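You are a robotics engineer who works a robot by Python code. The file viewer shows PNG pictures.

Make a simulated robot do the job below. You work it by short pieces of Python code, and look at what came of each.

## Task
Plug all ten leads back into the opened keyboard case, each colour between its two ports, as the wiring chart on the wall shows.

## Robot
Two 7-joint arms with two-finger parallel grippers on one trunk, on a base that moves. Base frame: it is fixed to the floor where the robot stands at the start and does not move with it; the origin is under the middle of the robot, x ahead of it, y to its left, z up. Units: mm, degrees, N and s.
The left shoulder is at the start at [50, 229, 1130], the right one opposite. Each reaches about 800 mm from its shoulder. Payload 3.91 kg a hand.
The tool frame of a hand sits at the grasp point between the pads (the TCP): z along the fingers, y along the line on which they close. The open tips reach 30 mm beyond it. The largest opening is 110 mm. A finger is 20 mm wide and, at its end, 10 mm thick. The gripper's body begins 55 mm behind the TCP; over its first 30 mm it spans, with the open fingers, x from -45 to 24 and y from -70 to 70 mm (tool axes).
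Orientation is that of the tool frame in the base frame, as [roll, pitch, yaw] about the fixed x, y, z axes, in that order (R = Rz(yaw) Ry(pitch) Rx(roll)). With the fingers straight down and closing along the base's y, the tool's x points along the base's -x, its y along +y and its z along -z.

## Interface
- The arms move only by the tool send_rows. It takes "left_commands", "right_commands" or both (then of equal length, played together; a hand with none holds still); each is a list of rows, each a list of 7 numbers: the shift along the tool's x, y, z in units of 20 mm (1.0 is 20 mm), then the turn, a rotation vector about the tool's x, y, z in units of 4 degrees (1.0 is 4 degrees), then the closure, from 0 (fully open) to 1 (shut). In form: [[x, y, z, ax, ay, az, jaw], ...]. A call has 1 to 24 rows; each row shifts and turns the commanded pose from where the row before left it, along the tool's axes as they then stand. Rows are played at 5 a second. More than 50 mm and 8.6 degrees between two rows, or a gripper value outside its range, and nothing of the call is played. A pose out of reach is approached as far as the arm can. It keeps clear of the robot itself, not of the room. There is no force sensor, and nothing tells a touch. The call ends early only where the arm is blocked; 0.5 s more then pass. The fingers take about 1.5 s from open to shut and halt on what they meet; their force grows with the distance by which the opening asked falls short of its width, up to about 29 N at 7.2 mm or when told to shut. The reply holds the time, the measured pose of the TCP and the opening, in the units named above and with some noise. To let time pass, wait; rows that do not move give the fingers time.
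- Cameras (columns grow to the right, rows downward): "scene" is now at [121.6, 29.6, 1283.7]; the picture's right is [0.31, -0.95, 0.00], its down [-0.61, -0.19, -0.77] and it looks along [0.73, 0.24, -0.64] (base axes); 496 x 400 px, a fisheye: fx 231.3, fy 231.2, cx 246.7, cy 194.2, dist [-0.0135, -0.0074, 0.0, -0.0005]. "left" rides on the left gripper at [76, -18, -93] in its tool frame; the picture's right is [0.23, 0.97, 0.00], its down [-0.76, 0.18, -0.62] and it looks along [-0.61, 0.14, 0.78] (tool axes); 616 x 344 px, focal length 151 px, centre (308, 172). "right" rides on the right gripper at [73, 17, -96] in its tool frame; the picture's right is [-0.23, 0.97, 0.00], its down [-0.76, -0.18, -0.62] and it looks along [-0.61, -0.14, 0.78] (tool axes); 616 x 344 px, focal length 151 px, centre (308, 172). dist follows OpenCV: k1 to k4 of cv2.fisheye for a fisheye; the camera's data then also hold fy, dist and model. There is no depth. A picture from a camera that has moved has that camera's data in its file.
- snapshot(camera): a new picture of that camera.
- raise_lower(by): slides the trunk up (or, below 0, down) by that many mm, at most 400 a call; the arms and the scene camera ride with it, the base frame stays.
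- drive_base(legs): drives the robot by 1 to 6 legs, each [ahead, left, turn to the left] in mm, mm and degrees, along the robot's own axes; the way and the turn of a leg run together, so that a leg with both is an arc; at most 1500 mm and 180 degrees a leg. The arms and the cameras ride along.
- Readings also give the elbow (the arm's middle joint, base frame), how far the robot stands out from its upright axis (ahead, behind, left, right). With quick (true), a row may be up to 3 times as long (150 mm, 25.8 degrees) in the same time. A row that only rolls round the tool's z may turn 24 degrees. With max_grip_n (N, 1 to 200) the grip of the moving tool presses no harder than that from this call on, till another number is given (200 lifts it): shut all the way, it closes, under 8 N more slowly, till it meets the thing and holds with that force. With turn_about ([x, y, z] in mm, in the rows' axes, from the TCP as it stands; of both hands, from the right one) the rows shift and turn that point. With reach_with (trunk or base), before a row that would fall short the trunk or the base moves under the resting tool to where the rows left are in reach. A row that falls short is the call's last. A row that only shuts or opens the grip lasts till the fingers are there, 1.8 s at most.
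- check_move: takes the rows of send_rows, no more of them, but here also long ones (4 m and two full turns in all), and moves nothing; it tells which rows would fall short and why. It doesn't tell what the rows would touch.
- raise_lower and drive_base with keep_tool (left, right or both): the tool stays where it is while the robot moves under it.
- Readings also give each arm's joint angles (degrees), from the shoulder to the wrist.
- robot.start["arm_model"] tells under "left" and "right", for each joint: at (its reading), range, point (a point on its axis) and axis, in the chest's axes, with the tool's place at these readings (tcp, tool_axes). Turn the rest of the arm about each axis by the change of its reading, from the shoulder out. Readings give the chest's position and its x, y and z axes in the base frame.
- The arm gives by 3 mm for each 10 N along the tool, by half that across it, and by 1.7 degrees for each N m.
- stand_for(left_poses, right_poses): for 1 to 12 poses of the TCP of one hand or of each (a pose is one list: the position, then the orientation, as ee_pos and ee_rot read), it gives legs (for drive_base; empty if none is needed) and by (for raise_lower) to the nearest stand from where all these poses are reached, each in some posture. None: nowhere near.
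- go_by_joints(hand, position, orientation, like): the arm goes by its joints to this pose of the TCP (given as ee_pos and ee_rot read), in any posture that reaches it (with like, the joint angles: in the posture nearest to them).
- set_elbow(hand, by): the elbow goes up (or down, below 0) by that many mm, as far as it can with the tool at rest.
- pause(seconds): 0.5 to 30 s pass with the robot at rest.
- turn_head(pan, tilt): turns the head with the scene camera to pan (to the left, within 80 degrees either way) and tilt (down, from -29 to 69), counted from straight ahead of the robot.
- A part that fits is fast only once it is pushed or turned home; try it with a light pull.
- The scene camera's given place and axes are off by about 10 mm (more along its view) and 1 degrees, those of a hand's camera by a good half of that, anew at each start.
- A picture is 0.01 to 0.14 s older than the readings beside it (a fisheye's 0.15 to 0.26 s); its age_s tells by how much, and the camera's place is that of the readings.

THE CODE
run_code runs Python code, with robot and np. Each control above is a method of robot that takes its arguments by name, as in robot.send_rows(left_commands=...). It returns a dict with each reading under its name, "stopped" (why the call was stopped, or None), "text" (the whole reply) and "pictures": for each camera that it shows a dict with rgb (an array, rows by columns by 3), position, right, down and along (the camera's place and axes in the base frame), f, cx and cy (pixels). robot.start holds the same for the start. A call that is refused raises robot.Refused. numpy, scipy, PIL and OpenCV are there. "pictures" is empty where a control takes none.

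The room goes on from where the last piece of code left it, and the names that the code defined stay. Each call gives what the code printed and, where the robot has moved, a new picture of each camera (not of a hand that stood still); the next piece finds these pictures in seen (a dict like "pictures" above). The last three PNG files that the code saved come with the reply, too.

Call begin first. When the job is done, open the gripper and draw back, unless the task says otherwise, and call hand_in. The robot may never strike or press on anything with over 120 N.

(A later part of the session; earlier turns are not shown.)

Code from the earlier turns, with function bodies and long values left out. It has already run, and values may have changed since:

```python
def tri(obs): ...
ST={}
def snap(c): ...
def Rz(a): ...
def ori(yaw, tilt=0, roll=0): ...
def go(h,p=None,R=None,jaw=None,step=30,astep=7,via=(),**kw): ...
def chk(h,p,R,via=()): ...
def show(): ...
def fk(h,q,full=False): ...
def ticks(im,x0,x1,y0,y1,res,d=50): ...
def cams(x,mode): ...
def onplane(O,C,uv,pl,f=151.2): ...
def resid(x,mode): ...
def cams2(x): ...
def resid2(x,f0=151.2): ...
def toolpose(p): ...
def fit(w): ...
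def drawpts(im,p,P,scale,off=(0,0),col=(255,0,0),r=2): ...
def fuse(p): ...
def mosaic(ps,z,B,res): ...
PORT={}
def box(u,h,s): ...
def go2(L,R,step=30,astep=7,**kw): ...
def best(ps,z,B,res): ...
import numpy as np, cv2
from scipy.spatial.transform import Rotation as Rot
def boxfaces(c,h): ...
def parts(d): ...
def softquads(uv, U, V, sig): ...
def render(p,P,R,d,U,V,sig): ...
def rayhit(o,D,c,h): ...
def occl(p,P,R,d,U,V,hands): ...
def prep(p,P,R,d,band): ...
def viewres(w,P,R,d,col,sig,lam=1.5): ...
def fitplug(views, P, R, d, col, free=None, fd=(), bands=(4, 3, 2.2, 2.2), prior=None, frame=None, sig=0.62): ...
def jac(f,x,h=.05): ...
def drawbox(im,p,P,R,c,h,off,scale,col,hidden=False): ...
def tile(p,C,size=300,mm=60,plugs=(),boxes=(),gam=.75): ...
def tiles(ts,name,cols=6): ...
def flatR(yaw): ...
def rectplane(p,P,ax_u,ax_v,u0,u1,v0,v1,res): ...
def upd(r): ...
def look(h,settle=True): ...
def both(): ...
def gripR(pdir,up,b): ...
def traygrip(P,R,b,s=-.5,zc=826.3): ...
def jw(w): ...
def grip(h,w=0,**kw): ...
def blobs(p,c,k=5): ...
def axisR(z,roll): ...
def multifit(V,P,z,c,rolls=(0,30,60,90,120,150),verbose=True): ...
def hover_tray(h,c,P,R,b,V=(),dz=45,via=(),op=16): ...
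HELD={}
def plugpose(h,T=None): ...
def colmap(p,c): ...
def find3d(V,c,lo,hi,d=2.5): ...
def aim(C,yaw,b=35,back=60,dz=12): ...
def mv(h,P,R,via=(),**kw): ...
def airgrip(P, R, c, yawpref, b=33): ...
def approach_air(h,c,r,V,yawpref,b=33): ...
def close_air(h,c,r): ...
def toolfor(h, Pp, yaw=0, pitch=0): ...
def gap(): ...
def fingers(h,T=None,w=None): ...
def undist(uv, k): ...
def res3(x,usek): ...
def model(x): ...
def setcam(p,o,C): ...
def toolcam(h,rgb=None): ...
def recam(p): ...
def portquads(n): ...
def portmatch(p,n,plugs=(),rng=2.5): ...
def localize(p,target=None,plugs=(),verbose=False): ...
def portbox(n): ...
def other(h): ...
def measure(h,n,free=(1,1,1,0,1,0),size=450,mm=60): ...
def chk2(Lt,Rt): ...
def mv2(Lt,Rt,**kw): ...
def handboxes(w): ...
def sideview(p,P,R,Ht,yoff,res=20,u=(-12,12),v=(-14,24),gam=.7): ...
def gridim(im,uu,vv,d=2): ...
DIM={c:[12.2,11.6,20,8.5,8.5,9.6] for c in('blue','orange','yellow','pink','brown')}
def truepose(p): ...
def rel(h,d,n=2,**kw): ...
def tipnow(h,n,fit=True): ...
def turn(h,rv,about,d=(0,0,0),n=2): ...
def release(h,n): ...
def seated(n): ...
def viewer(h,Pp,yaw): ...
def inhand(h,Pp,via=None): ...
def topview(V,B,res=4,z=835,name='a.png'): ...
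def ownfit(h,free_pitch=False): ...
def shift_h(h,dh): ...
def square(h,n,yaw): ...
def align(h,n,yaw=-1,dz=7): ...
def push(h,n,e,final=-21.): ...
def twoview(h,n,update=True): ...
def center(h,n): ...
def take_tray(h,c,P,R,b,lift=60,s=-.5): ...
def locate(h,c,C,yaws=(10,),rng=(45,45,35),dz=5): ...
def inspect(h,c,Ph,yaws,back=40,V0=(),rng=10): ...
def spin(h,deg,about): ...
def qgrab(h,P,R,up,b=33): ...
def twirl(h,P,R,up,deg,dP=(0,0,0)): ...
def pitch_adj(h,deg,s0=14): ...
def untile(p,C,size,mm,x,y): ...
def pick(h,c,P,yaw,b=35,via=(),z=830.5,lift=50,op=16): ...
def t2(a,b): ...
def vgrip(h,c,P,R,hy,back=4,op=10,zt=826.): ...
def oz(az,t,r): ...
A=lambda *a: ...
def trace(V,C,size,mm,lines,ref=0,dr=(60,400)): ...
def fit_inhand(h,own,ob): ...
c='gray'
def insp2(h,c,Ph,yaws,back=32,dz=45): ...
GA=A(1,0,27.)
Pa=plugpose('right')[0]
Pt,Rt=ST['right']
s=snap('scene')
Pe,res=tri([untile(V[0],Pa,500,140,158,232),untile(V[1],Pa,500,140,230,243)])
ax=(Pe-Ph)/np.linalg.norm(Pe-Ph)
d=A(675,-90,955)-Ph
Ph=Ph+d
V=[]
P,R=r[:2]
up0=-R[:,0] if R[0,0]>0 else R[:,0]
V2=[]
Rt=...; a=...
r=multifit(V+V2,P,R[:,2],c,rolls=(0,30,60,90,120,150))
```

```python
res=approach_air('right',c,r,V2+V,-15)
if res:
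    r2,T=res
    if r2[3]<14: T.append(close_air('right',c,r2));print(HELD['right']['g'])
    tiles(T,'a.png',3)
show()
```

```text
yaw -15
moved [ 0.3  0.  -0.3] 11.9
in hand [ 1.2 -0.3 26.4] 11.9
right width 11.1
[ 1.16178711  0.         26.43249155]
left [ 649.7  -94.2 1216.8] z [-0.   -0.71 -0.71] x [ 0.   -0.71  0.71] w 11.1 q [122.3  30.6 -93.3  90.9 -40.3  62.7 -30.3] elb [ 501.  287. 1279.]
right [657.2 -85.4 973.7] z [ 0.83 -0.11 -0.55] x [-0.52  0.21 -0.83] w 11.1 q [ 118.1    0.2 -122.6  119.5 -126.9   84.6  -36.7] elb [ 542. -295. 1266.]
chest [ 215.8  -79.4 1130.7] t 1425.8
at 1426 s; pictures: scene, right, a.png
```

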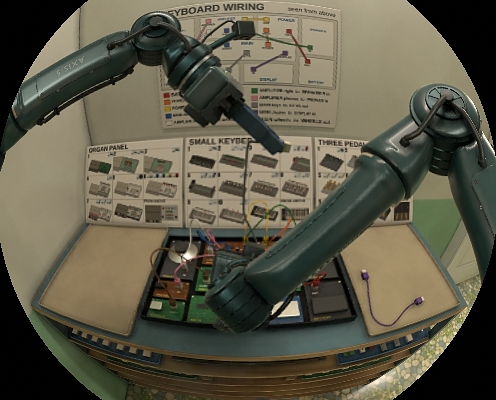

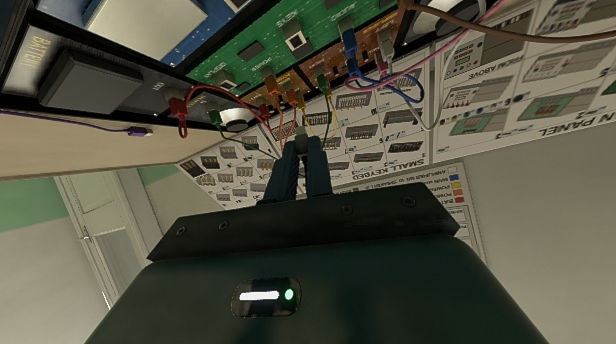

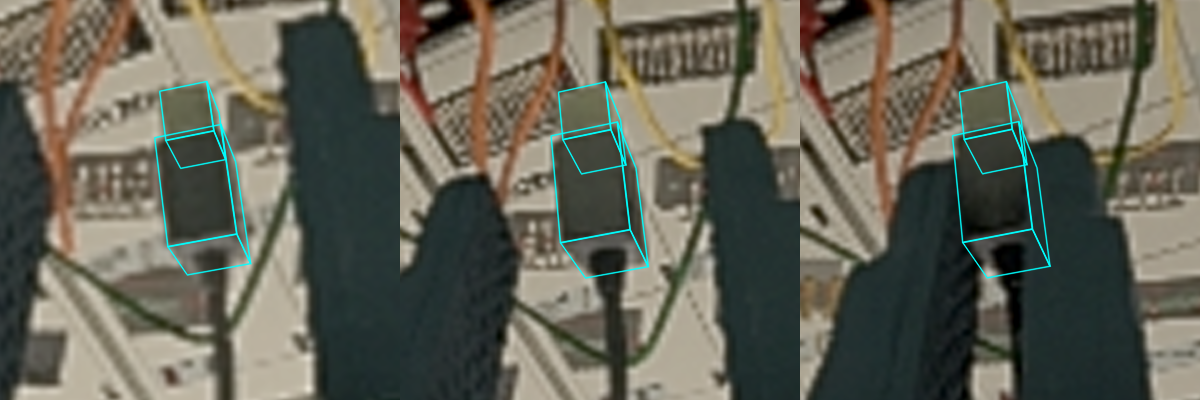

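```python
T=[]
seq=[((A(650,-10,1150),oz(-60,45,-115)),toolfor('right',[665,-140,985],0)),
     ((A(648,25,1085),oz(-25,38,-45)),toolfor('right',[660,-150,1000],0)),
     (toolfor('left',[660,25,1025],0),toolfor('right',[655,-155,1010],0))]
for L_,R_ in seq:
    if not mv2(L_,R_,step=14,astep=5): break
    s=snap('scene');T.append(tile(s,A(650,-60,1080),400,500))
T+=inhand('right',[622,-175,1040]);T+=inhand('left',[622,0,1040])
tiles([cv2.resize(t,(400,400)) for t in T],'a.png',3);print(gap())
```

```text
right loc [-0.2  0.1 -0.1  0.   0.   0. ] 1 rms 0.02 []
left loc [-0.2 -0.4  0.2 -0.   0.  -0. ] 2 rms 0.05 []
g [ 1.42  0.3  27.15] was [ 1.2  0.3 26.4] b 34.0 cost 8.1
left loc [ 0.2 -0.   0.1 -0.  -0.  -0. ] 1 rms 0.02 []
right loc [ 0.3 -0.2 -0.2 -0.  -0.  -0. ] 3 rms 0.05 []
g [ 0.89 -0.1  25.84] was [ 0.3 -0.1 27.8] b 34.6 cost 9.1
188.0
at 1437 s; pictures: scene, right, left, a.png
```

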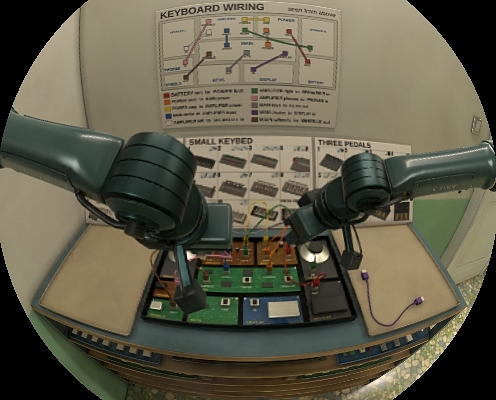

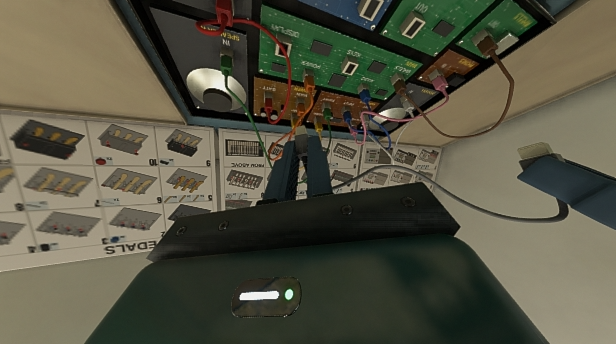

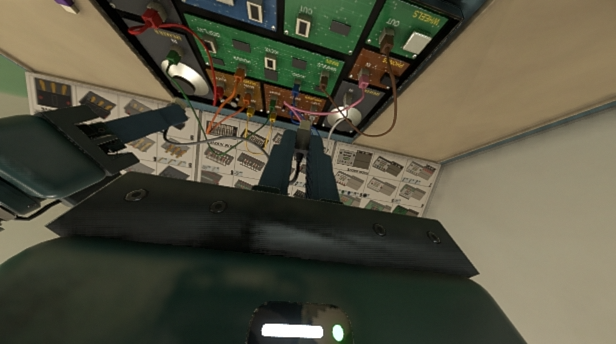

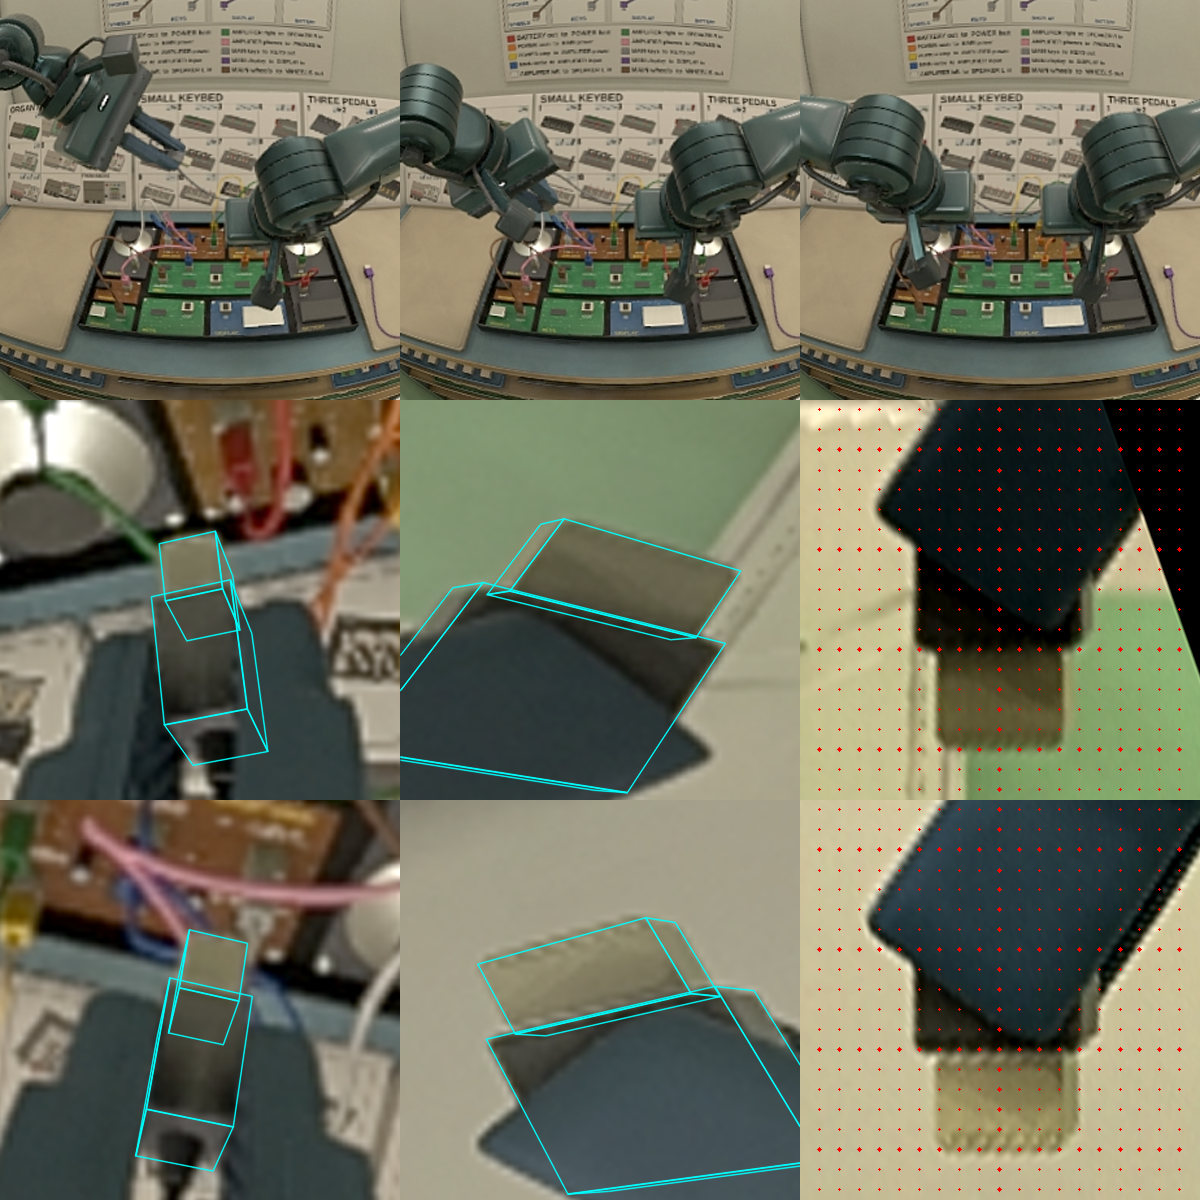

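```python
n='main_keys'
mv2(toolfor('left',[645,65,1020],-18),toolfor('right',[690,-100,960],5),step=14)
mv2(toolfor('left',[650,65,1005],-18),toolfor('right',PORT[n]+[-8,0,60],-1),step=10)
a=look('right');b=look('left',False)
e,t=align('right',n,yaw=-1);b2=look('left',False)
tiles([tile(a,PORT[n]+[0,0,30],400,160,boxes=portbox(n)),tile(b,A(700,-20,930),400,300),t,tile(b2,A(700,-20,930),400,300)],'a.png',2)
```

```text
right loc [-0.1 -0.9 -0.  -0.   0.  -0.1] 3 rms 0.07 [(array([-0.03, -0.  ]), np.float64(0.82))]
tip-port [0.82 0.04 7.01] axis [-0.    -0.002 -1.   ] slip [-0.  -0.2 -0. ]
right loc [ 0.2 -0.4  0.3 -0.  -0.  -0.1] 4 rms 0.06 [(array([-0.05, -0.01]), np.float64(0.81))]
tip-port [-0.3   0.08  8.14] axis [-0.001 -0.002 -1.   ] slip [-0.  -0.2 -0. ]
at 1443 s; pictures: scene, right, left, a.png
```

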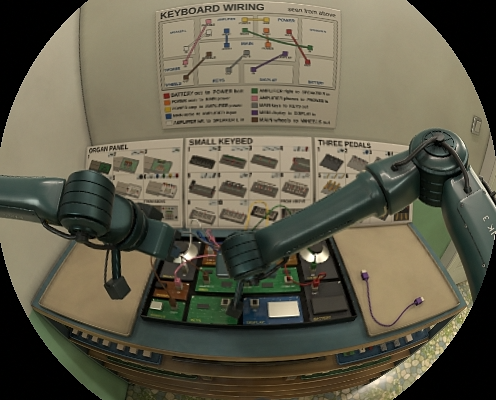

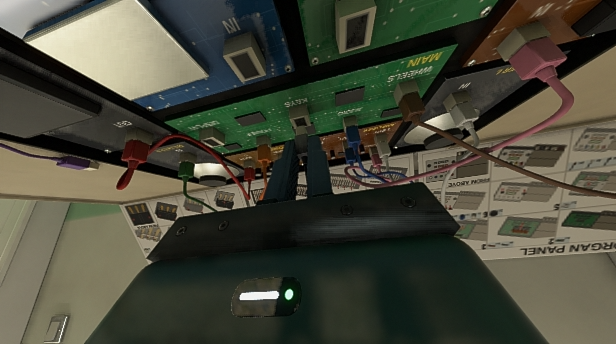

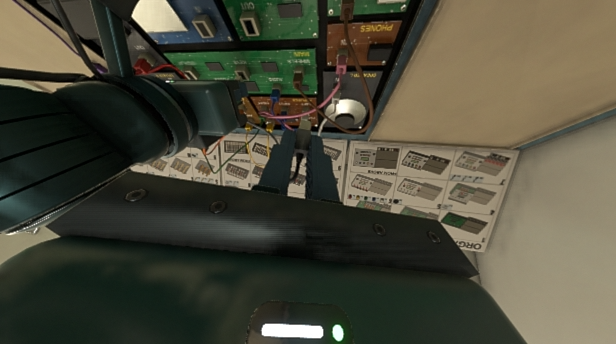

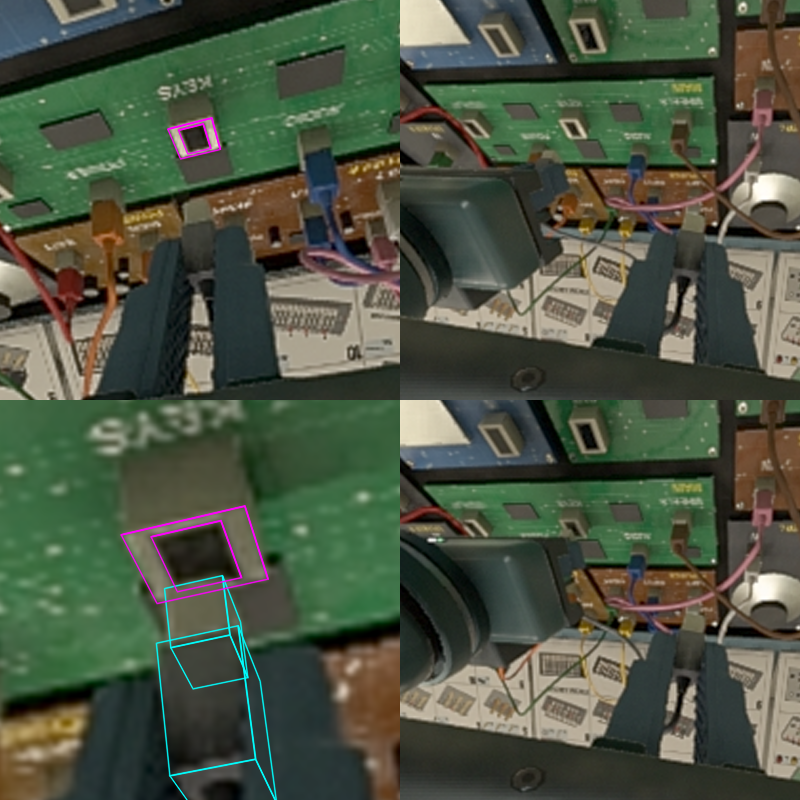

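```python
ok,T=push('right',n,e);print(ok)
tiles(T,'a.png',3)
```

```text
right loc [-0.2 -0.9 -0.3 -0.   0.  -0.1] 3 rms 0.1 []
tip-port [-0.74  0.12  2.11] axis [-0.001 -0.001 -1.   ] 
right loc [-0.2  0.   0.4  0.  -0.  -0. ] 3 rms 0.12 []
tip-port [ 0.22  0.08 -3.47] axis [ 0.008 -0.001 -1.   ] slip [-0.1  0.1 -0.1]
cmd -12 right loc [ 0.4 -0.1  0.6  0.  -0.  -0. ] 3 rms 0.13 []
tip-port [ 0.46  0.06 -7.74] axis [ 0.01  -0.002 -1.   ] slip [-0.2 -1.4 -0.3]
cmd -17 right loc [ 0.3 -0.9  0.9 -0.  -0.  -0. ] 2 rms 0.05 []
tip-port [  0.46   0.09 -10.14] axis [ 0.013 -0.003 -1.   ] slip [-0.2 -0.5 -0.4]
cmd -21.0 right loc [ 0.2 -0.7  0.8 -0.  -0.  -0. ] 3 rms 0.23 []
tip-port [  0.53   0.15 -10.22] axis [ 0.019 -0.004 -1.   ] slip [-0.2 -1.7 -0.3]
right loc [ 0.1 -0.3  1.  -0.  -0.  -0. ] 3 rms 0.16 []
tip-port [  0.45   0.05 -10.16] axis [ 0.007 -0.002 -1.   ] 
True
at 1452 s; pictures: scene, right, a.png
```

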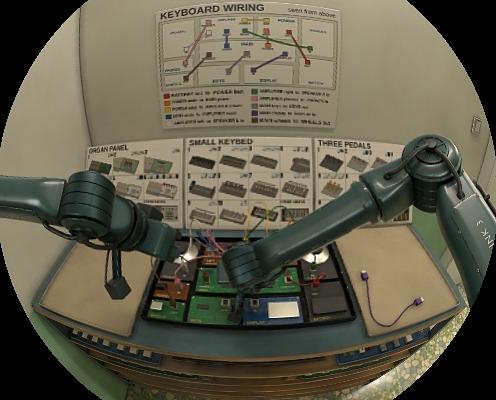

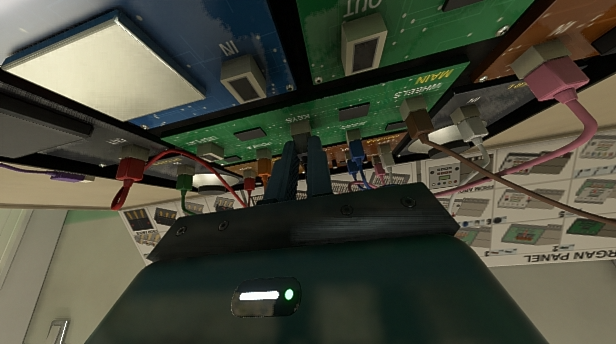

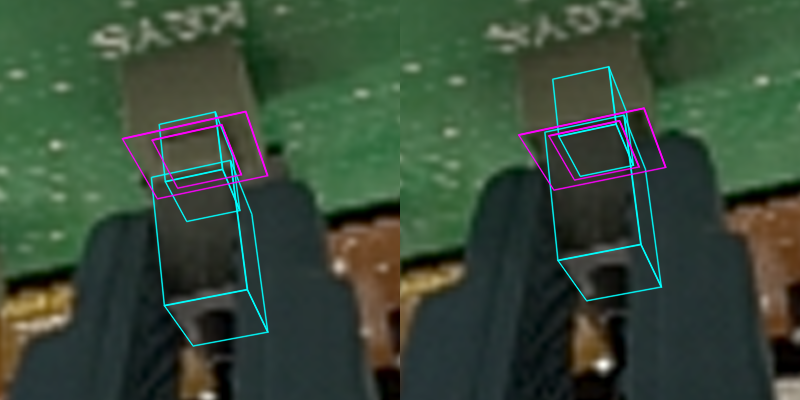

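```python
release('right',n)
Pt,Rt=ST['right'];go('right',Pt-Rt[:,2]*45,Rt,step=12);a=look('right');n0=n
mv('right',A(620,-280,1000),ori(25,32),via=[(A(625,-160,980),ori(10,35))])
n='keys'
mv('left',*toolfor('left',PORT[n]+[-3,0,65],-1),via=[toolfor('left',[635,-5,985],-8)],step=12)
a2=look('left')
e,t=align('left',n,yaw=-1)
tiles([tile(a,PORT[n0]+[0,0,15],400,100,plugs=[seated(n0)]),tile(a2,PORT[n]+[0,0,30],400,200,boxes=portbox(n)),t],'a.png',3)
```

```text
right width 25.5
right err [-0.7  0.9  2.1] 0.4
left loc [ 0.7 -0.   0.4  0.  -0.  -0. ] 3 rms 0.16 [(array([-0.03,  0.03]), np.float64(0.78))]
tip-port [1.25 0.61 8.03] axis [-0.002 -0.001 -1.   ] slip [-0.  -0.  -0.1]
left loc [ 0.8 -0.   0.3  0.  -0.   0. ] 3 rms 0.15 [(array([-0.04,  0.01]), np.float64(0.75))]
tip-port [-0.34  0.71  8.01] axis [-0.002 -0.001 -1.   ] slip [-0.  -0.1 -0.1]
left loc [ 0.2  0.1  0.   0.  -0.  -0. ] 3 rms 0.18 [(array([-0.02,  0.  ]), np.float64(0.72))]
tip-port [-0.24  0.17  7.43] axis [-0.003 -0.001 -1.   ] slip [-0.  -0.1 -0.1]
at 1466 s; pictures: scene, right, left, a.png
```

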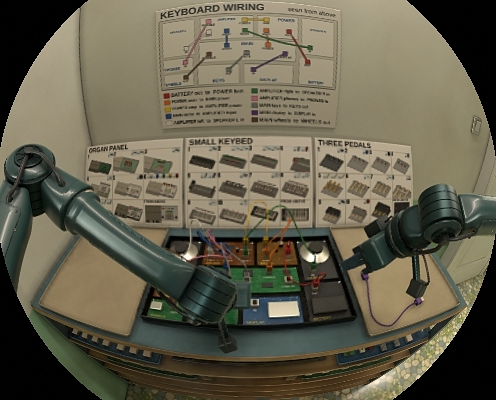

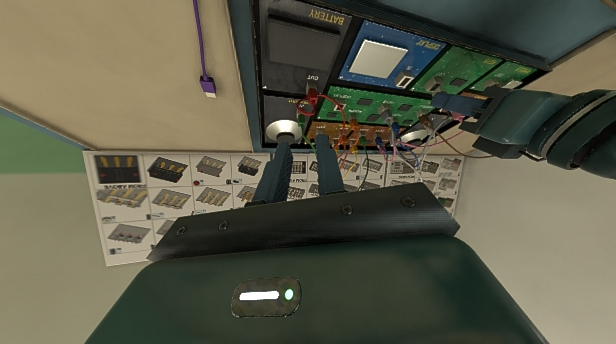

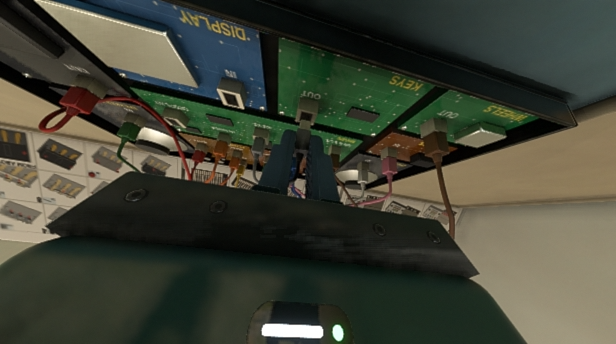

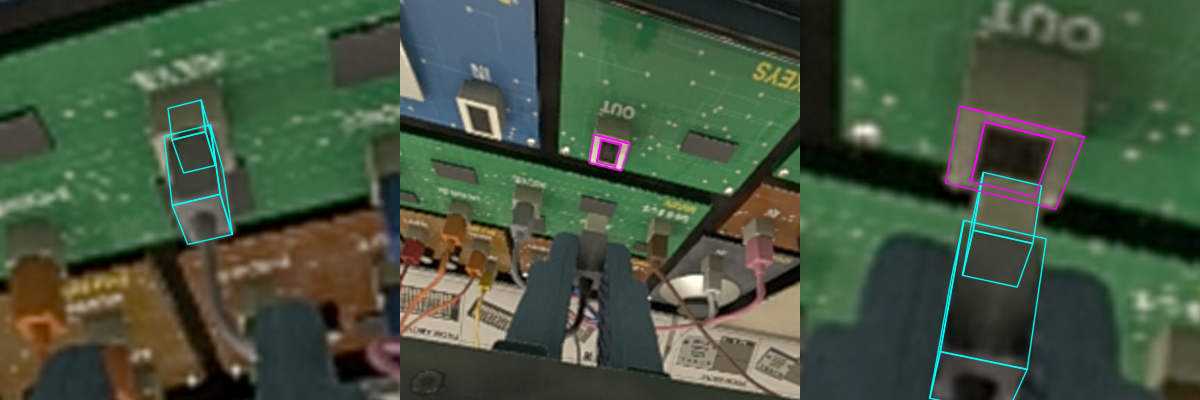

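```python
ok,T=push('left',n,e);print(ok)
if ok:
    release('left',n);a=localize(look('left'),None,[]);T.append(tile(a,PORT[n]+[0,0,15],400,70,plugs=[seated(n)]))
tiles(T,'a.png',3);show()
```

```text
left loc [ 0.4  0.   0.6 -0.  -0.   0. ] 1 rms 0.07 []
tip-port [-0.8  -0.23  1.75] axis [-0.003 -0.001 -1.   ] 
left loc [ 0.2 -0.2  0.4 -0.  -0.  -0. ] 1 rms 0.05 []
tip-port [ 0.19  0.24 -2.75] axis [ 0.    -0.003 -1.   ] slip [-0.1 -0.1 -0.1]
cmd -12 left loc [ 0.   0.1 -0.   0.   0.   0. ] 1 rms 0.01 []
tip-port [ 0.67 -0.05 -8.55] axis [ 0.002 -0.    -1.   ] slip [-0.4 -0.1 -0.7]
cmd -17 left loc [ 0.7  0.4  0.7 -0.  -0.   0. ] 1 rms 0.09 []
tip-port [  0.31   0.11 -10.05] axis [ 0.008  0.001 -1.   ] slip [-0.2 -0.1 -0.4]
cmd -21.0 left loc [ 0.3  0.3  0.5 -0.  -0.   0. ] 2 rms 0.27 []
tip-port [  0.16   0.13 -10.05] axis [ 0.015 -0.002 -1.   ] slip [-0.2 -0.1 -0.4]
left loc [ 0.3  0.4  0.2  0.  -0.   0. ] 1 rms 0.05 []
tip-port [ 0.02  0.23 -9.89] axis [-0.003 -0.001 -1.   ] 
True
left width 25.5
left err [-1.1  1.3 -1.2] 0.1
left loc [-0.2 -0.1 -0.1  0.   0.  -0. ] 2 rms 0.16 []
left [608.9 -22.1 915.6] z [ 0.56 -0.01 -0.83] x [-0.83  0.01 -0.56] w 25.5 q [ 109.    19.5 -120.1  129.5 -125.1   73.8  -61.3] elb [ 551.  237. 1219.]
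right [ 620.2 -279.2 1001.7] z [ 0.47  0.23 -0.85] x [-0.77 -0.36 -0.53] w 25.5 q [ 127.9   65.  -124.3  136.  -102.6   56.9 -130.4] elb [ 388. -585. 1212.]
chest [ 217.   -79.6 1131.8] t 1478.0
at 1478 s; pictures: scene, left, a.png
```

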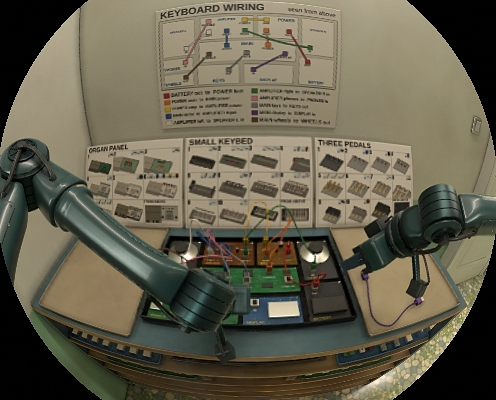

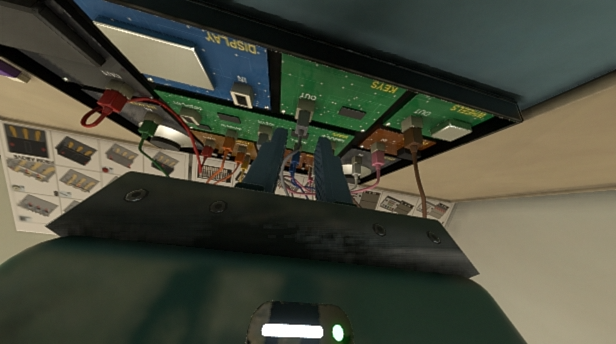

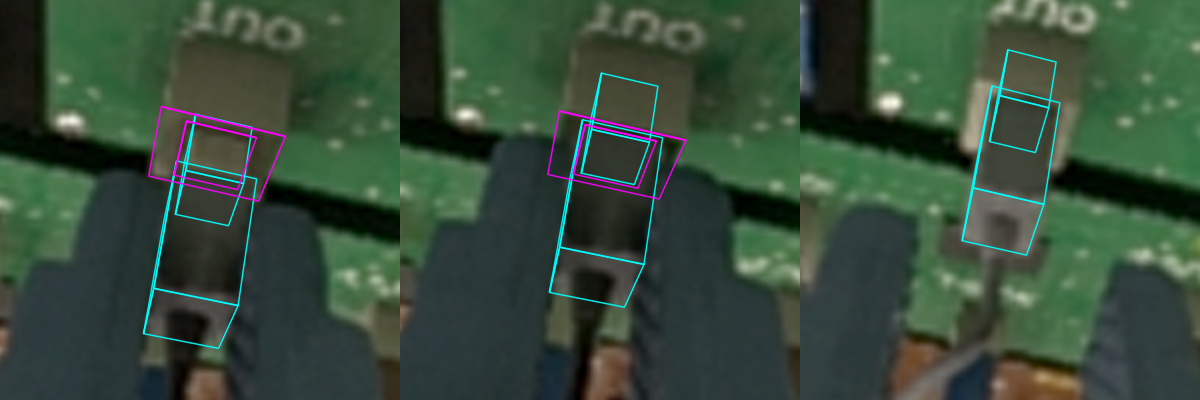

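```python
Pt,Rt=ST['left']
mv('left',A(625,200,1040),ori(-15,25),via=[(Pt+A(-12,0,50),ori(-1,28)),(A(600,40,1030),ori(-8,22))],step=15)
V=[]
for P,R in [(A(650,-215,945),ori(35,35)),(A(660,-170,945),ori(0,30)),(A(690,-200,960),ori(10,8))]:
    if mv('right',P,R,jaw=jw(100)): V.append(look('right'))
C=A(700,-165,870)
tiles([tile(v,C,600,220,boxes=portbox('main_display')+portbox('display')) for v in V],'a.png',3)
```

```text
right err [-0.9 -0.6 -2.7] 0.3
at 1488 s; pictures: scene, right, left, a.png
```

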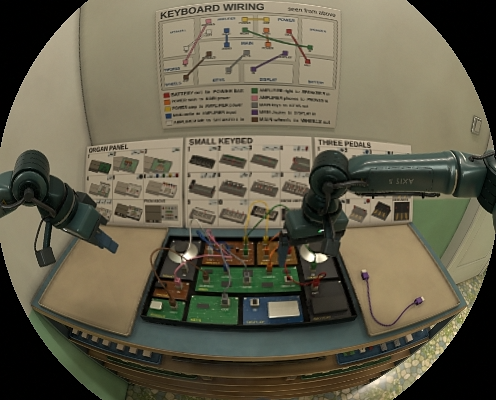

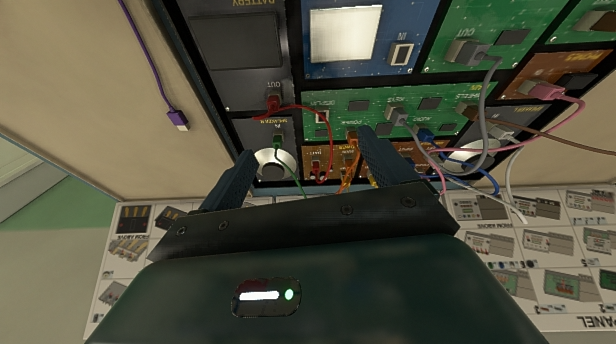

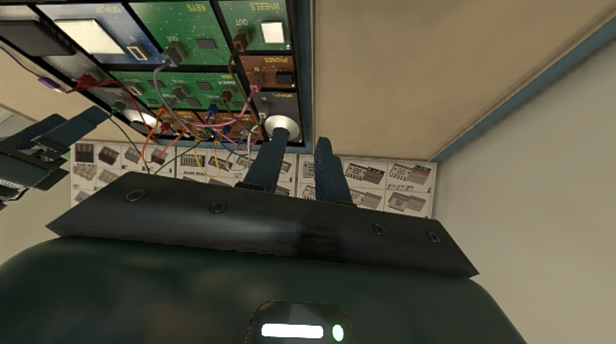

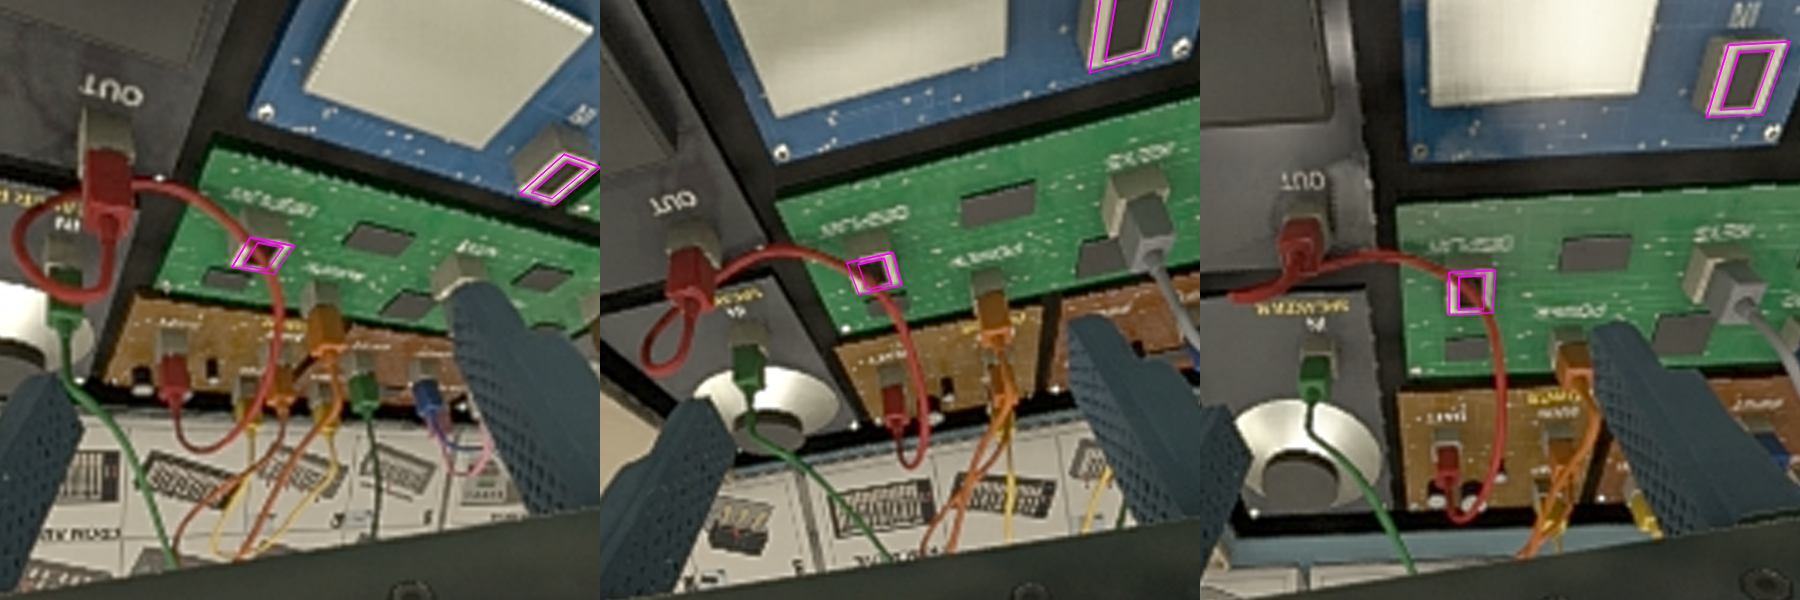

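```python
pts=trace(V,C,600,220,[[(108,235),(105,275),(80,300),(40,285),(15,245),(35,205),(80,188),(135,185),(190,192),(230,222),(262,262),(278,310),(274,370),(250,420),(215,447),(190,445),(177,420)],
 [(93,315),(85,350),(60,372),(45,355),(60,320),(100,285),(140,262),(180,250),(230,258),(265,280),(295,315),(315,370),(325,420),(320,460),(305,465),(297,440)],
 [(95,275),(70,293),(35,298),(70,280),(120,267),(180,258),(230,266),(268,290),(292,325),(302,380),(300,440),(288,495),(265,522),(250,505)]],ref=0)
```

```text
[ 684. -236.  868.] 1.7
[ 681. -238.  884.] 0.3
[ 679. -245.  894.] 0.5
[ 686. -255.  887.] 2.3
[ 692. -261.  871.] 0.1
[ 696. -256.  852.] 0.2
[ 697. -242.  842.] 0.2
[ 698. -224.  836.] 0.5
[ 698. -205.  833.] 1.7
[ 697. -191.  844.] 0.1
[ 703. -178.  854.] 0.3
[ 712. -168.  867.] 0.5
[ 728. -166.  885.] 0.1
[ 752. -168.  897.] 0.1
[ 780. -174.  900.] 0.1
[ 798. -181.  893.] 0.1
[ 830. -177.  867.] 0.4
at 1488 s; pictures: none, as the robot has not moved
```

```python
Rv=ori(3,30);Pc=A(725,-166.5,882);G=Pc-Rv@A(0,0,22)
mv('right',G-Rv[:,2]*35,Rv,jaw=jw(24),step=12);go('right',G,Rv,step=6);a=look('right')
grip('right',0,max_grip_n=10);b=look('right')
T=[tile(v,Pc,400,140,boxes=portbox('main_display')) for v in(a,b)]
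if ST['right_w']>1.5:
    go('right',A(738,-205,915)-Rv@A(0,0,22),Rv,via=[(A(728,-178,915)-Rv@A(0,0,22),Rv)],step=6);d=look('right');T.append(tile(d,A(715,-195,870),400,160,boxes=portbox('main_display')))
tiles(T,'a.png',3)
```

```text
right width 2.9
at 1497 s; pictures: scene, right, a.png
```

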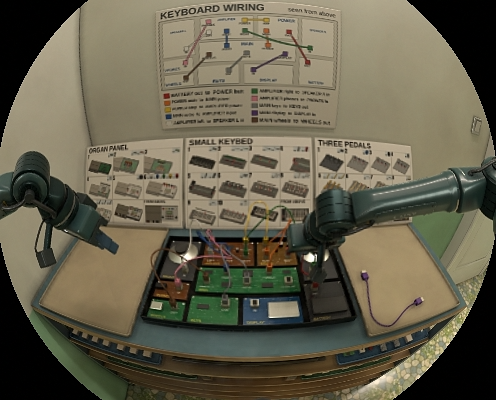

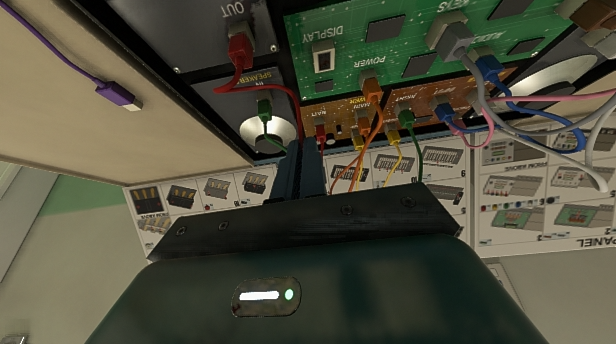

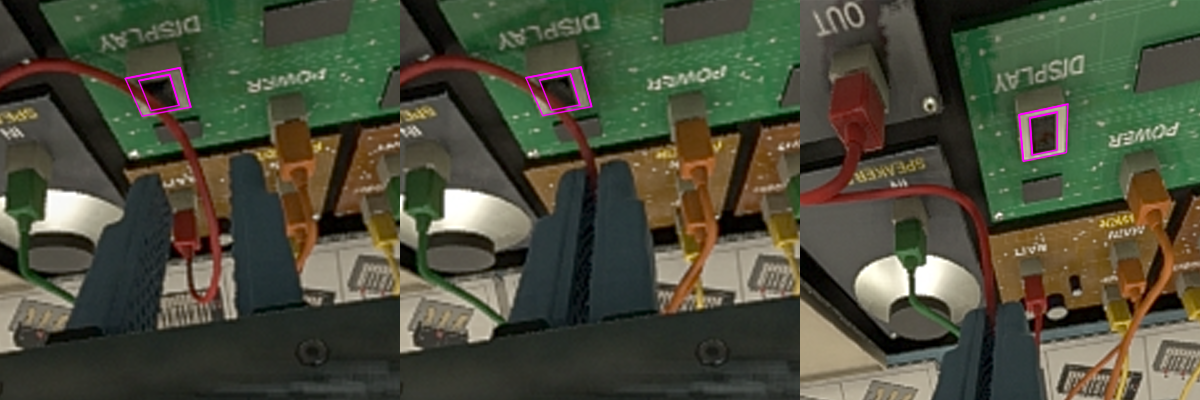

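```python
go('right',A(756,-208,890)-Rv@A(0,0,22),Rv,step=5);a=look('right')
grip('right',16,max_grip_n=200);robot.pause(seconds=1)
go('right',ST['right'][0]-Rv[:,2]*45,Rv,step=8);robot.pause(seconds=1);b=look('right')
mv('right',A(660,-200,950),ori(25,32),jaw=jw(100));d=look('right')
tiles([tile(v,A(725,-195,865),500,180,boxes=portbox('main_display')) for v in(a,b,d)],'a.png',3)
```

```text
right width 16.1
at 1506 s; pictures: scene, right, a.png
```

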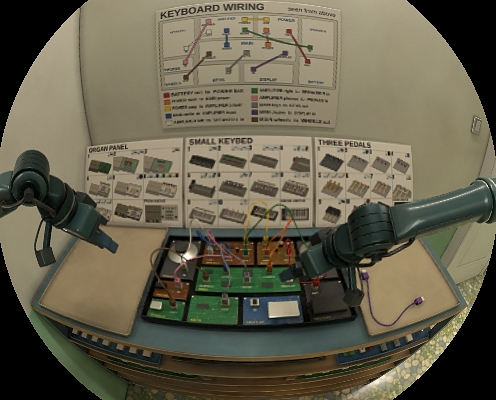

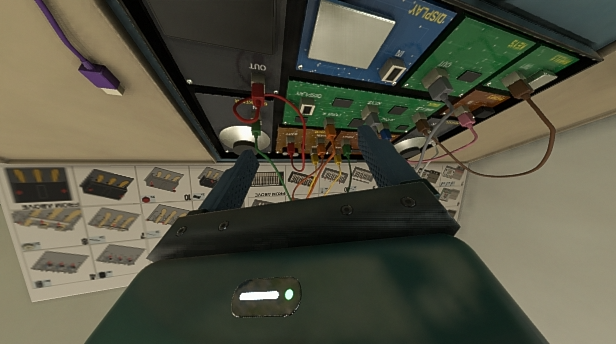

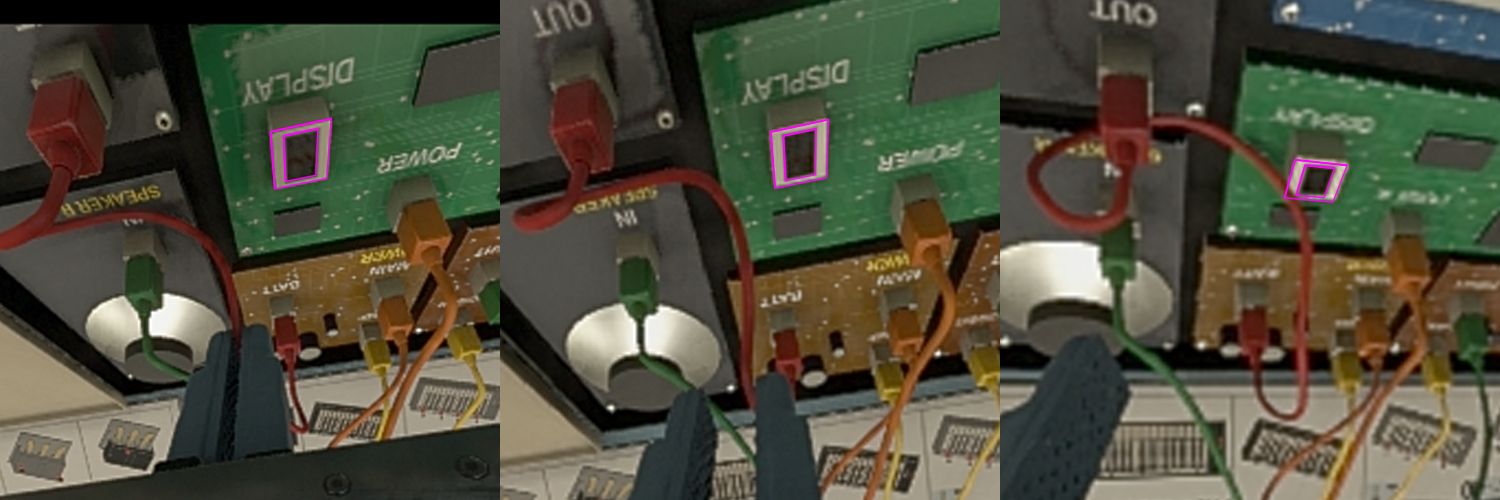

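```python
V=[d]
for P,R in [(A(660,-170,945),ori(-5,30)),(A(690,-195,960),ori(5,8))]:
    if mv('right',P,R): V.append(look('right'))
C=A(725,-195,865)
tiles([tile(v,C,600,180,boxes=portbox('main_display')) for v in V],'a.png',3)
```

```text
right err [ 1.6 -0.5  1.2] 0.4
at 1510 s; pictures: scene, right, a.png
```

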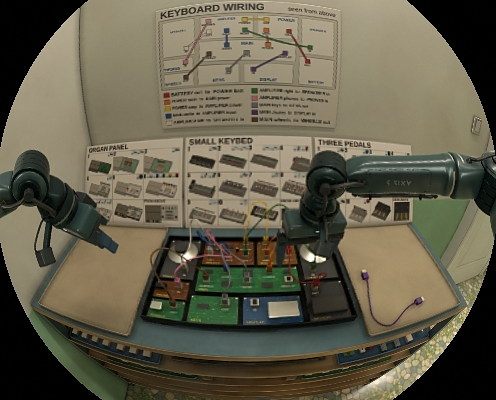

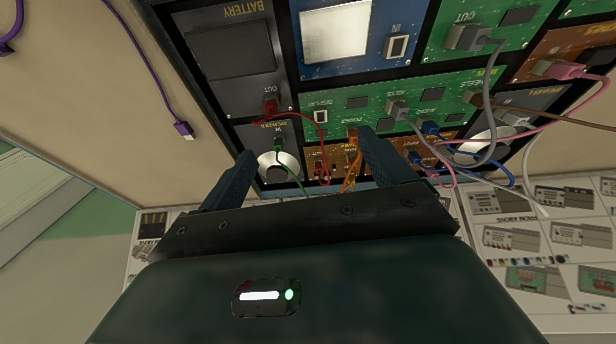

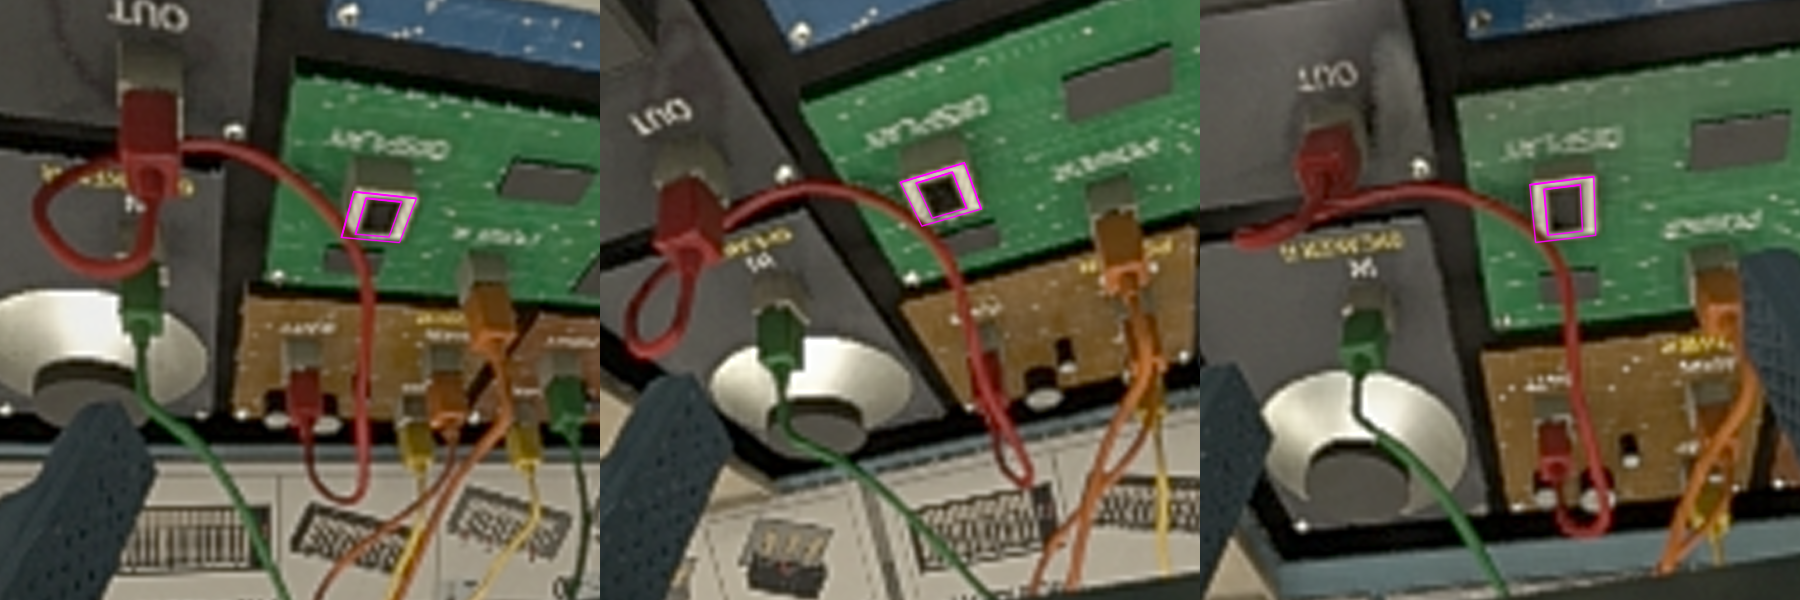

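```python
pts=trace(V,C,600,180,[[(100,158),(190,146),(245,155),(290,180),(325,212),(350,245),(366,290),(366,350),(364,420),(362,480),(340,502)],
 [(75,270),(130,215),(165,195),(210,187),(260,195),(300,213),(330,240),(355,280),(368,340),(385,410),(405,460),(425,487)],
 [(60,228),(120,208),(170,195),(230,191),(280,200),(320,220),(348,248),(365,290),(372,350),(382,420),(400,480),(405,520),(385,532)]],ref=0)
```

```text
[ 701. -250.  841.] 1.8
[ 702. -227.  834.] 0.3
[ 703. -212.  833.] 0.4
[ 704. -200.  840.] 0.3
[ 708. -190.  846.] 0.3
[ 712. -182.  854.] 0.0
[ 718. -178.  865.] 0.3
[ 729. -177.  879.] 0.3
[ 740. -177.  896.] 0.7
[ 758. -175.  909.] 2.0
[ 786. -177.  906.] 0.3
at 1510 s; pictures: none, as the robot has not moved
```

```python
c='purple'
mv('right',A(660,-330,1010),ori(-10,15),via=[(A(660,-220,1000),ori(5,15))],jaw=jw(32))
H=hover_tray('right',c,A(705,-393,829.6),flatR(0),35,via=[(A(680,-420,1000),oz(0,25,90)),(A(690,-410,960),oz(0,45,165))],op=14)
s=snap('scene');show()
tiles([tile(H[2],H[0],500,100,plugs=[(H[0],H[1],DIM[c])]),tile(s,A(650,-380,900),500,400)],'a.png',2)
```

```text
right err [ 2.  -0.8  1. ] 0.4
plug [ 704.7 -391.9  829.6] [ 1.   -0.08  0.  ] 8.4 [   0.4   53.8  -10.8  127.4 -159.    60.3   41.3] [ 286. -555.  943.]
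left [ 626.2  199.8 1039.9] z [ 0.41 -0.11 -0.91] x [-0.88  0.23 -0.42] w 25.5 q [ 128.8   74.6 -115.1  128.2  -90.1   74.  -141.3] elb [ 347.  442. 1188.]
right [ 687.7 -394.   897.9] z [ 0.82  0.   -0.58] x [0.58 0.   0.82] w 29.5 q [   0.4   53.8  -10.8  127.4 -159.    60.3   41.3] elb [ 286. -555.  943.]
chest [ 215.4  -79.9 1130.9] t 1520.8
at 1521 s; pictures: scene, right, a.png
```

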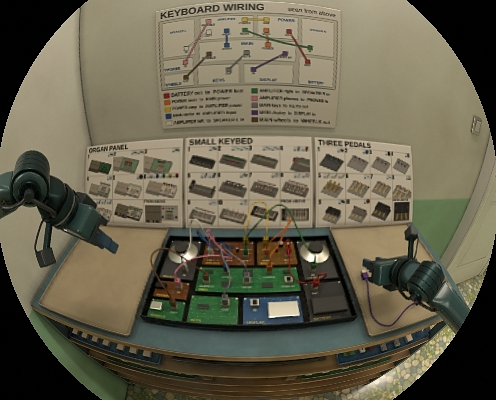

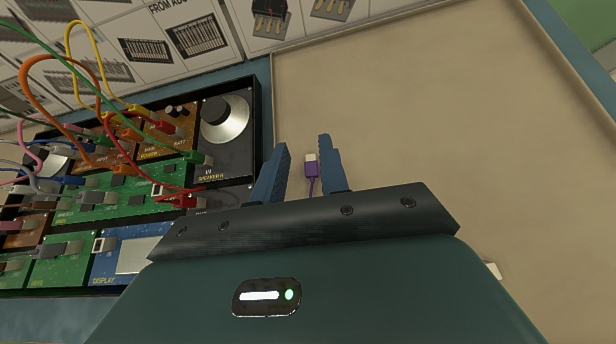

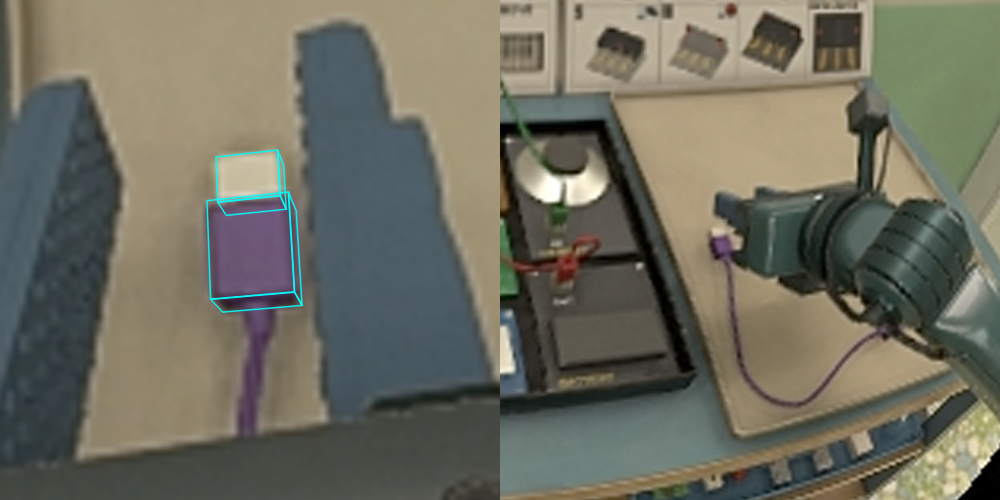

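```python
upd(robot.set_elbow(hand='right',by=220));show()
G=traygrip(H[0],H[1],35,s=-.5,zc=H[0][2]-3.9);t=chk('right',G[0],G[1],via=[(G[0]+[0,0,8],G[1])])['text'];print(t[:200])
if 'every' in t:
    T=take_tray('right',c,H[0],H[1],35,lift=50);T.append(ownfit('right'));tiles(T,'a.png',3);show()
```

```text
left [ 626.3  200.  1040.4] z [ 0.41 -0.11 -0.91] x [-0.87  0.23 -0.42] w 25.5 q [ 128.8   74.6 -115.1  128.2  -90.2   73.9 -141.3] elb [ 347.  442. 1188.]
right [ 687.5 -393.2  897.4] z [ 0.82  0.   -0.58] x [0.58 0.   0.82] w 29.5 q [  27.5   74.7  -48.6  127.4 -163.7   52.4   69.3] elb [ 323. -602. 1050.]
chest [ 215.   -79.1 1132. ] t 1522.4
right hand would fall short: row 1, 2 (row 1: joint 5 at its end (1 is at the shoulder); short by 18.0 mm and 2.0 degrees; another posture of the arm reaches the last pose; with reach_with the robot l
at 1522 s; pictures: scene
```

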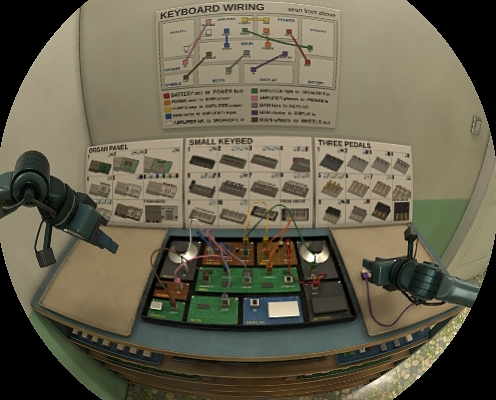

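```python
Pt,Rt=ST['right']
print(mv('right',A(700,-400,1000),oz(0,35,180),step=15));show()
upd(robot.set_elbow(hand='right',by=200));show()
G=traygrip(H[0],H[1],35,s=-.5,zc=H[0][2]-3.9);t=chk('right',G[0],G[1],via=[(G[0]+[0,0,45],G[1])])['text'];print(t[:300])
```

```text
right err [-0.   2.1 -0.9] 0.1
True
left [ 626.2  200.  1040.3] z [ 0.41 -0.11 -0.91] x [-0.87  0.23 -0.42] w 25.5 q [ 128.8   74.6 -115.1  128.2  -90.2   73.9 -141.3] elb [ 347.  442. 1188.]
right [ 700.  -397.9  999.1] z [ 0.57  0.   -0.82] x [0.82 0.   0.57] w 29.5 q [  52.7   67.7  -41.7  120.4 -119.8   82.7   43.7] elb [ 379. -588. 1066.]
chest [ 214.9  -79.2 1131.9] t 1524.3
left [ 626.3  199.9 1040.2] z [ 0.41 -0.11 -0.91] x [-0.88  0.23 -0.42] w 25.5 q [ 127.1   74.8 -113.1  128.2  -90.3   74.5 -141.3] elb [ 350.  445. 1184.]
right [ 699.9 -398.8  999.6] z [ 0.57 -0.   -0.82] x [ 0.82 -0.    0.57] w 29.5 q [ 141.7   64.6 -146.3  120.4 -106.8   51.3   58.2] elb [ 367. -584. 1236.]
chest [ 215.8  -80.  1131.1] t 1526.9
right hand would fall short: row 1, 2 (row 1: joint 5 at its end (1 is at the shoulder); short by 10.0 mm and 2.0 degrees; another posture of the arm reaches the last pose; with reach_with the robot looks for a place from which the rows are in reach)
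at 1527 s; pictures: scene, right
```

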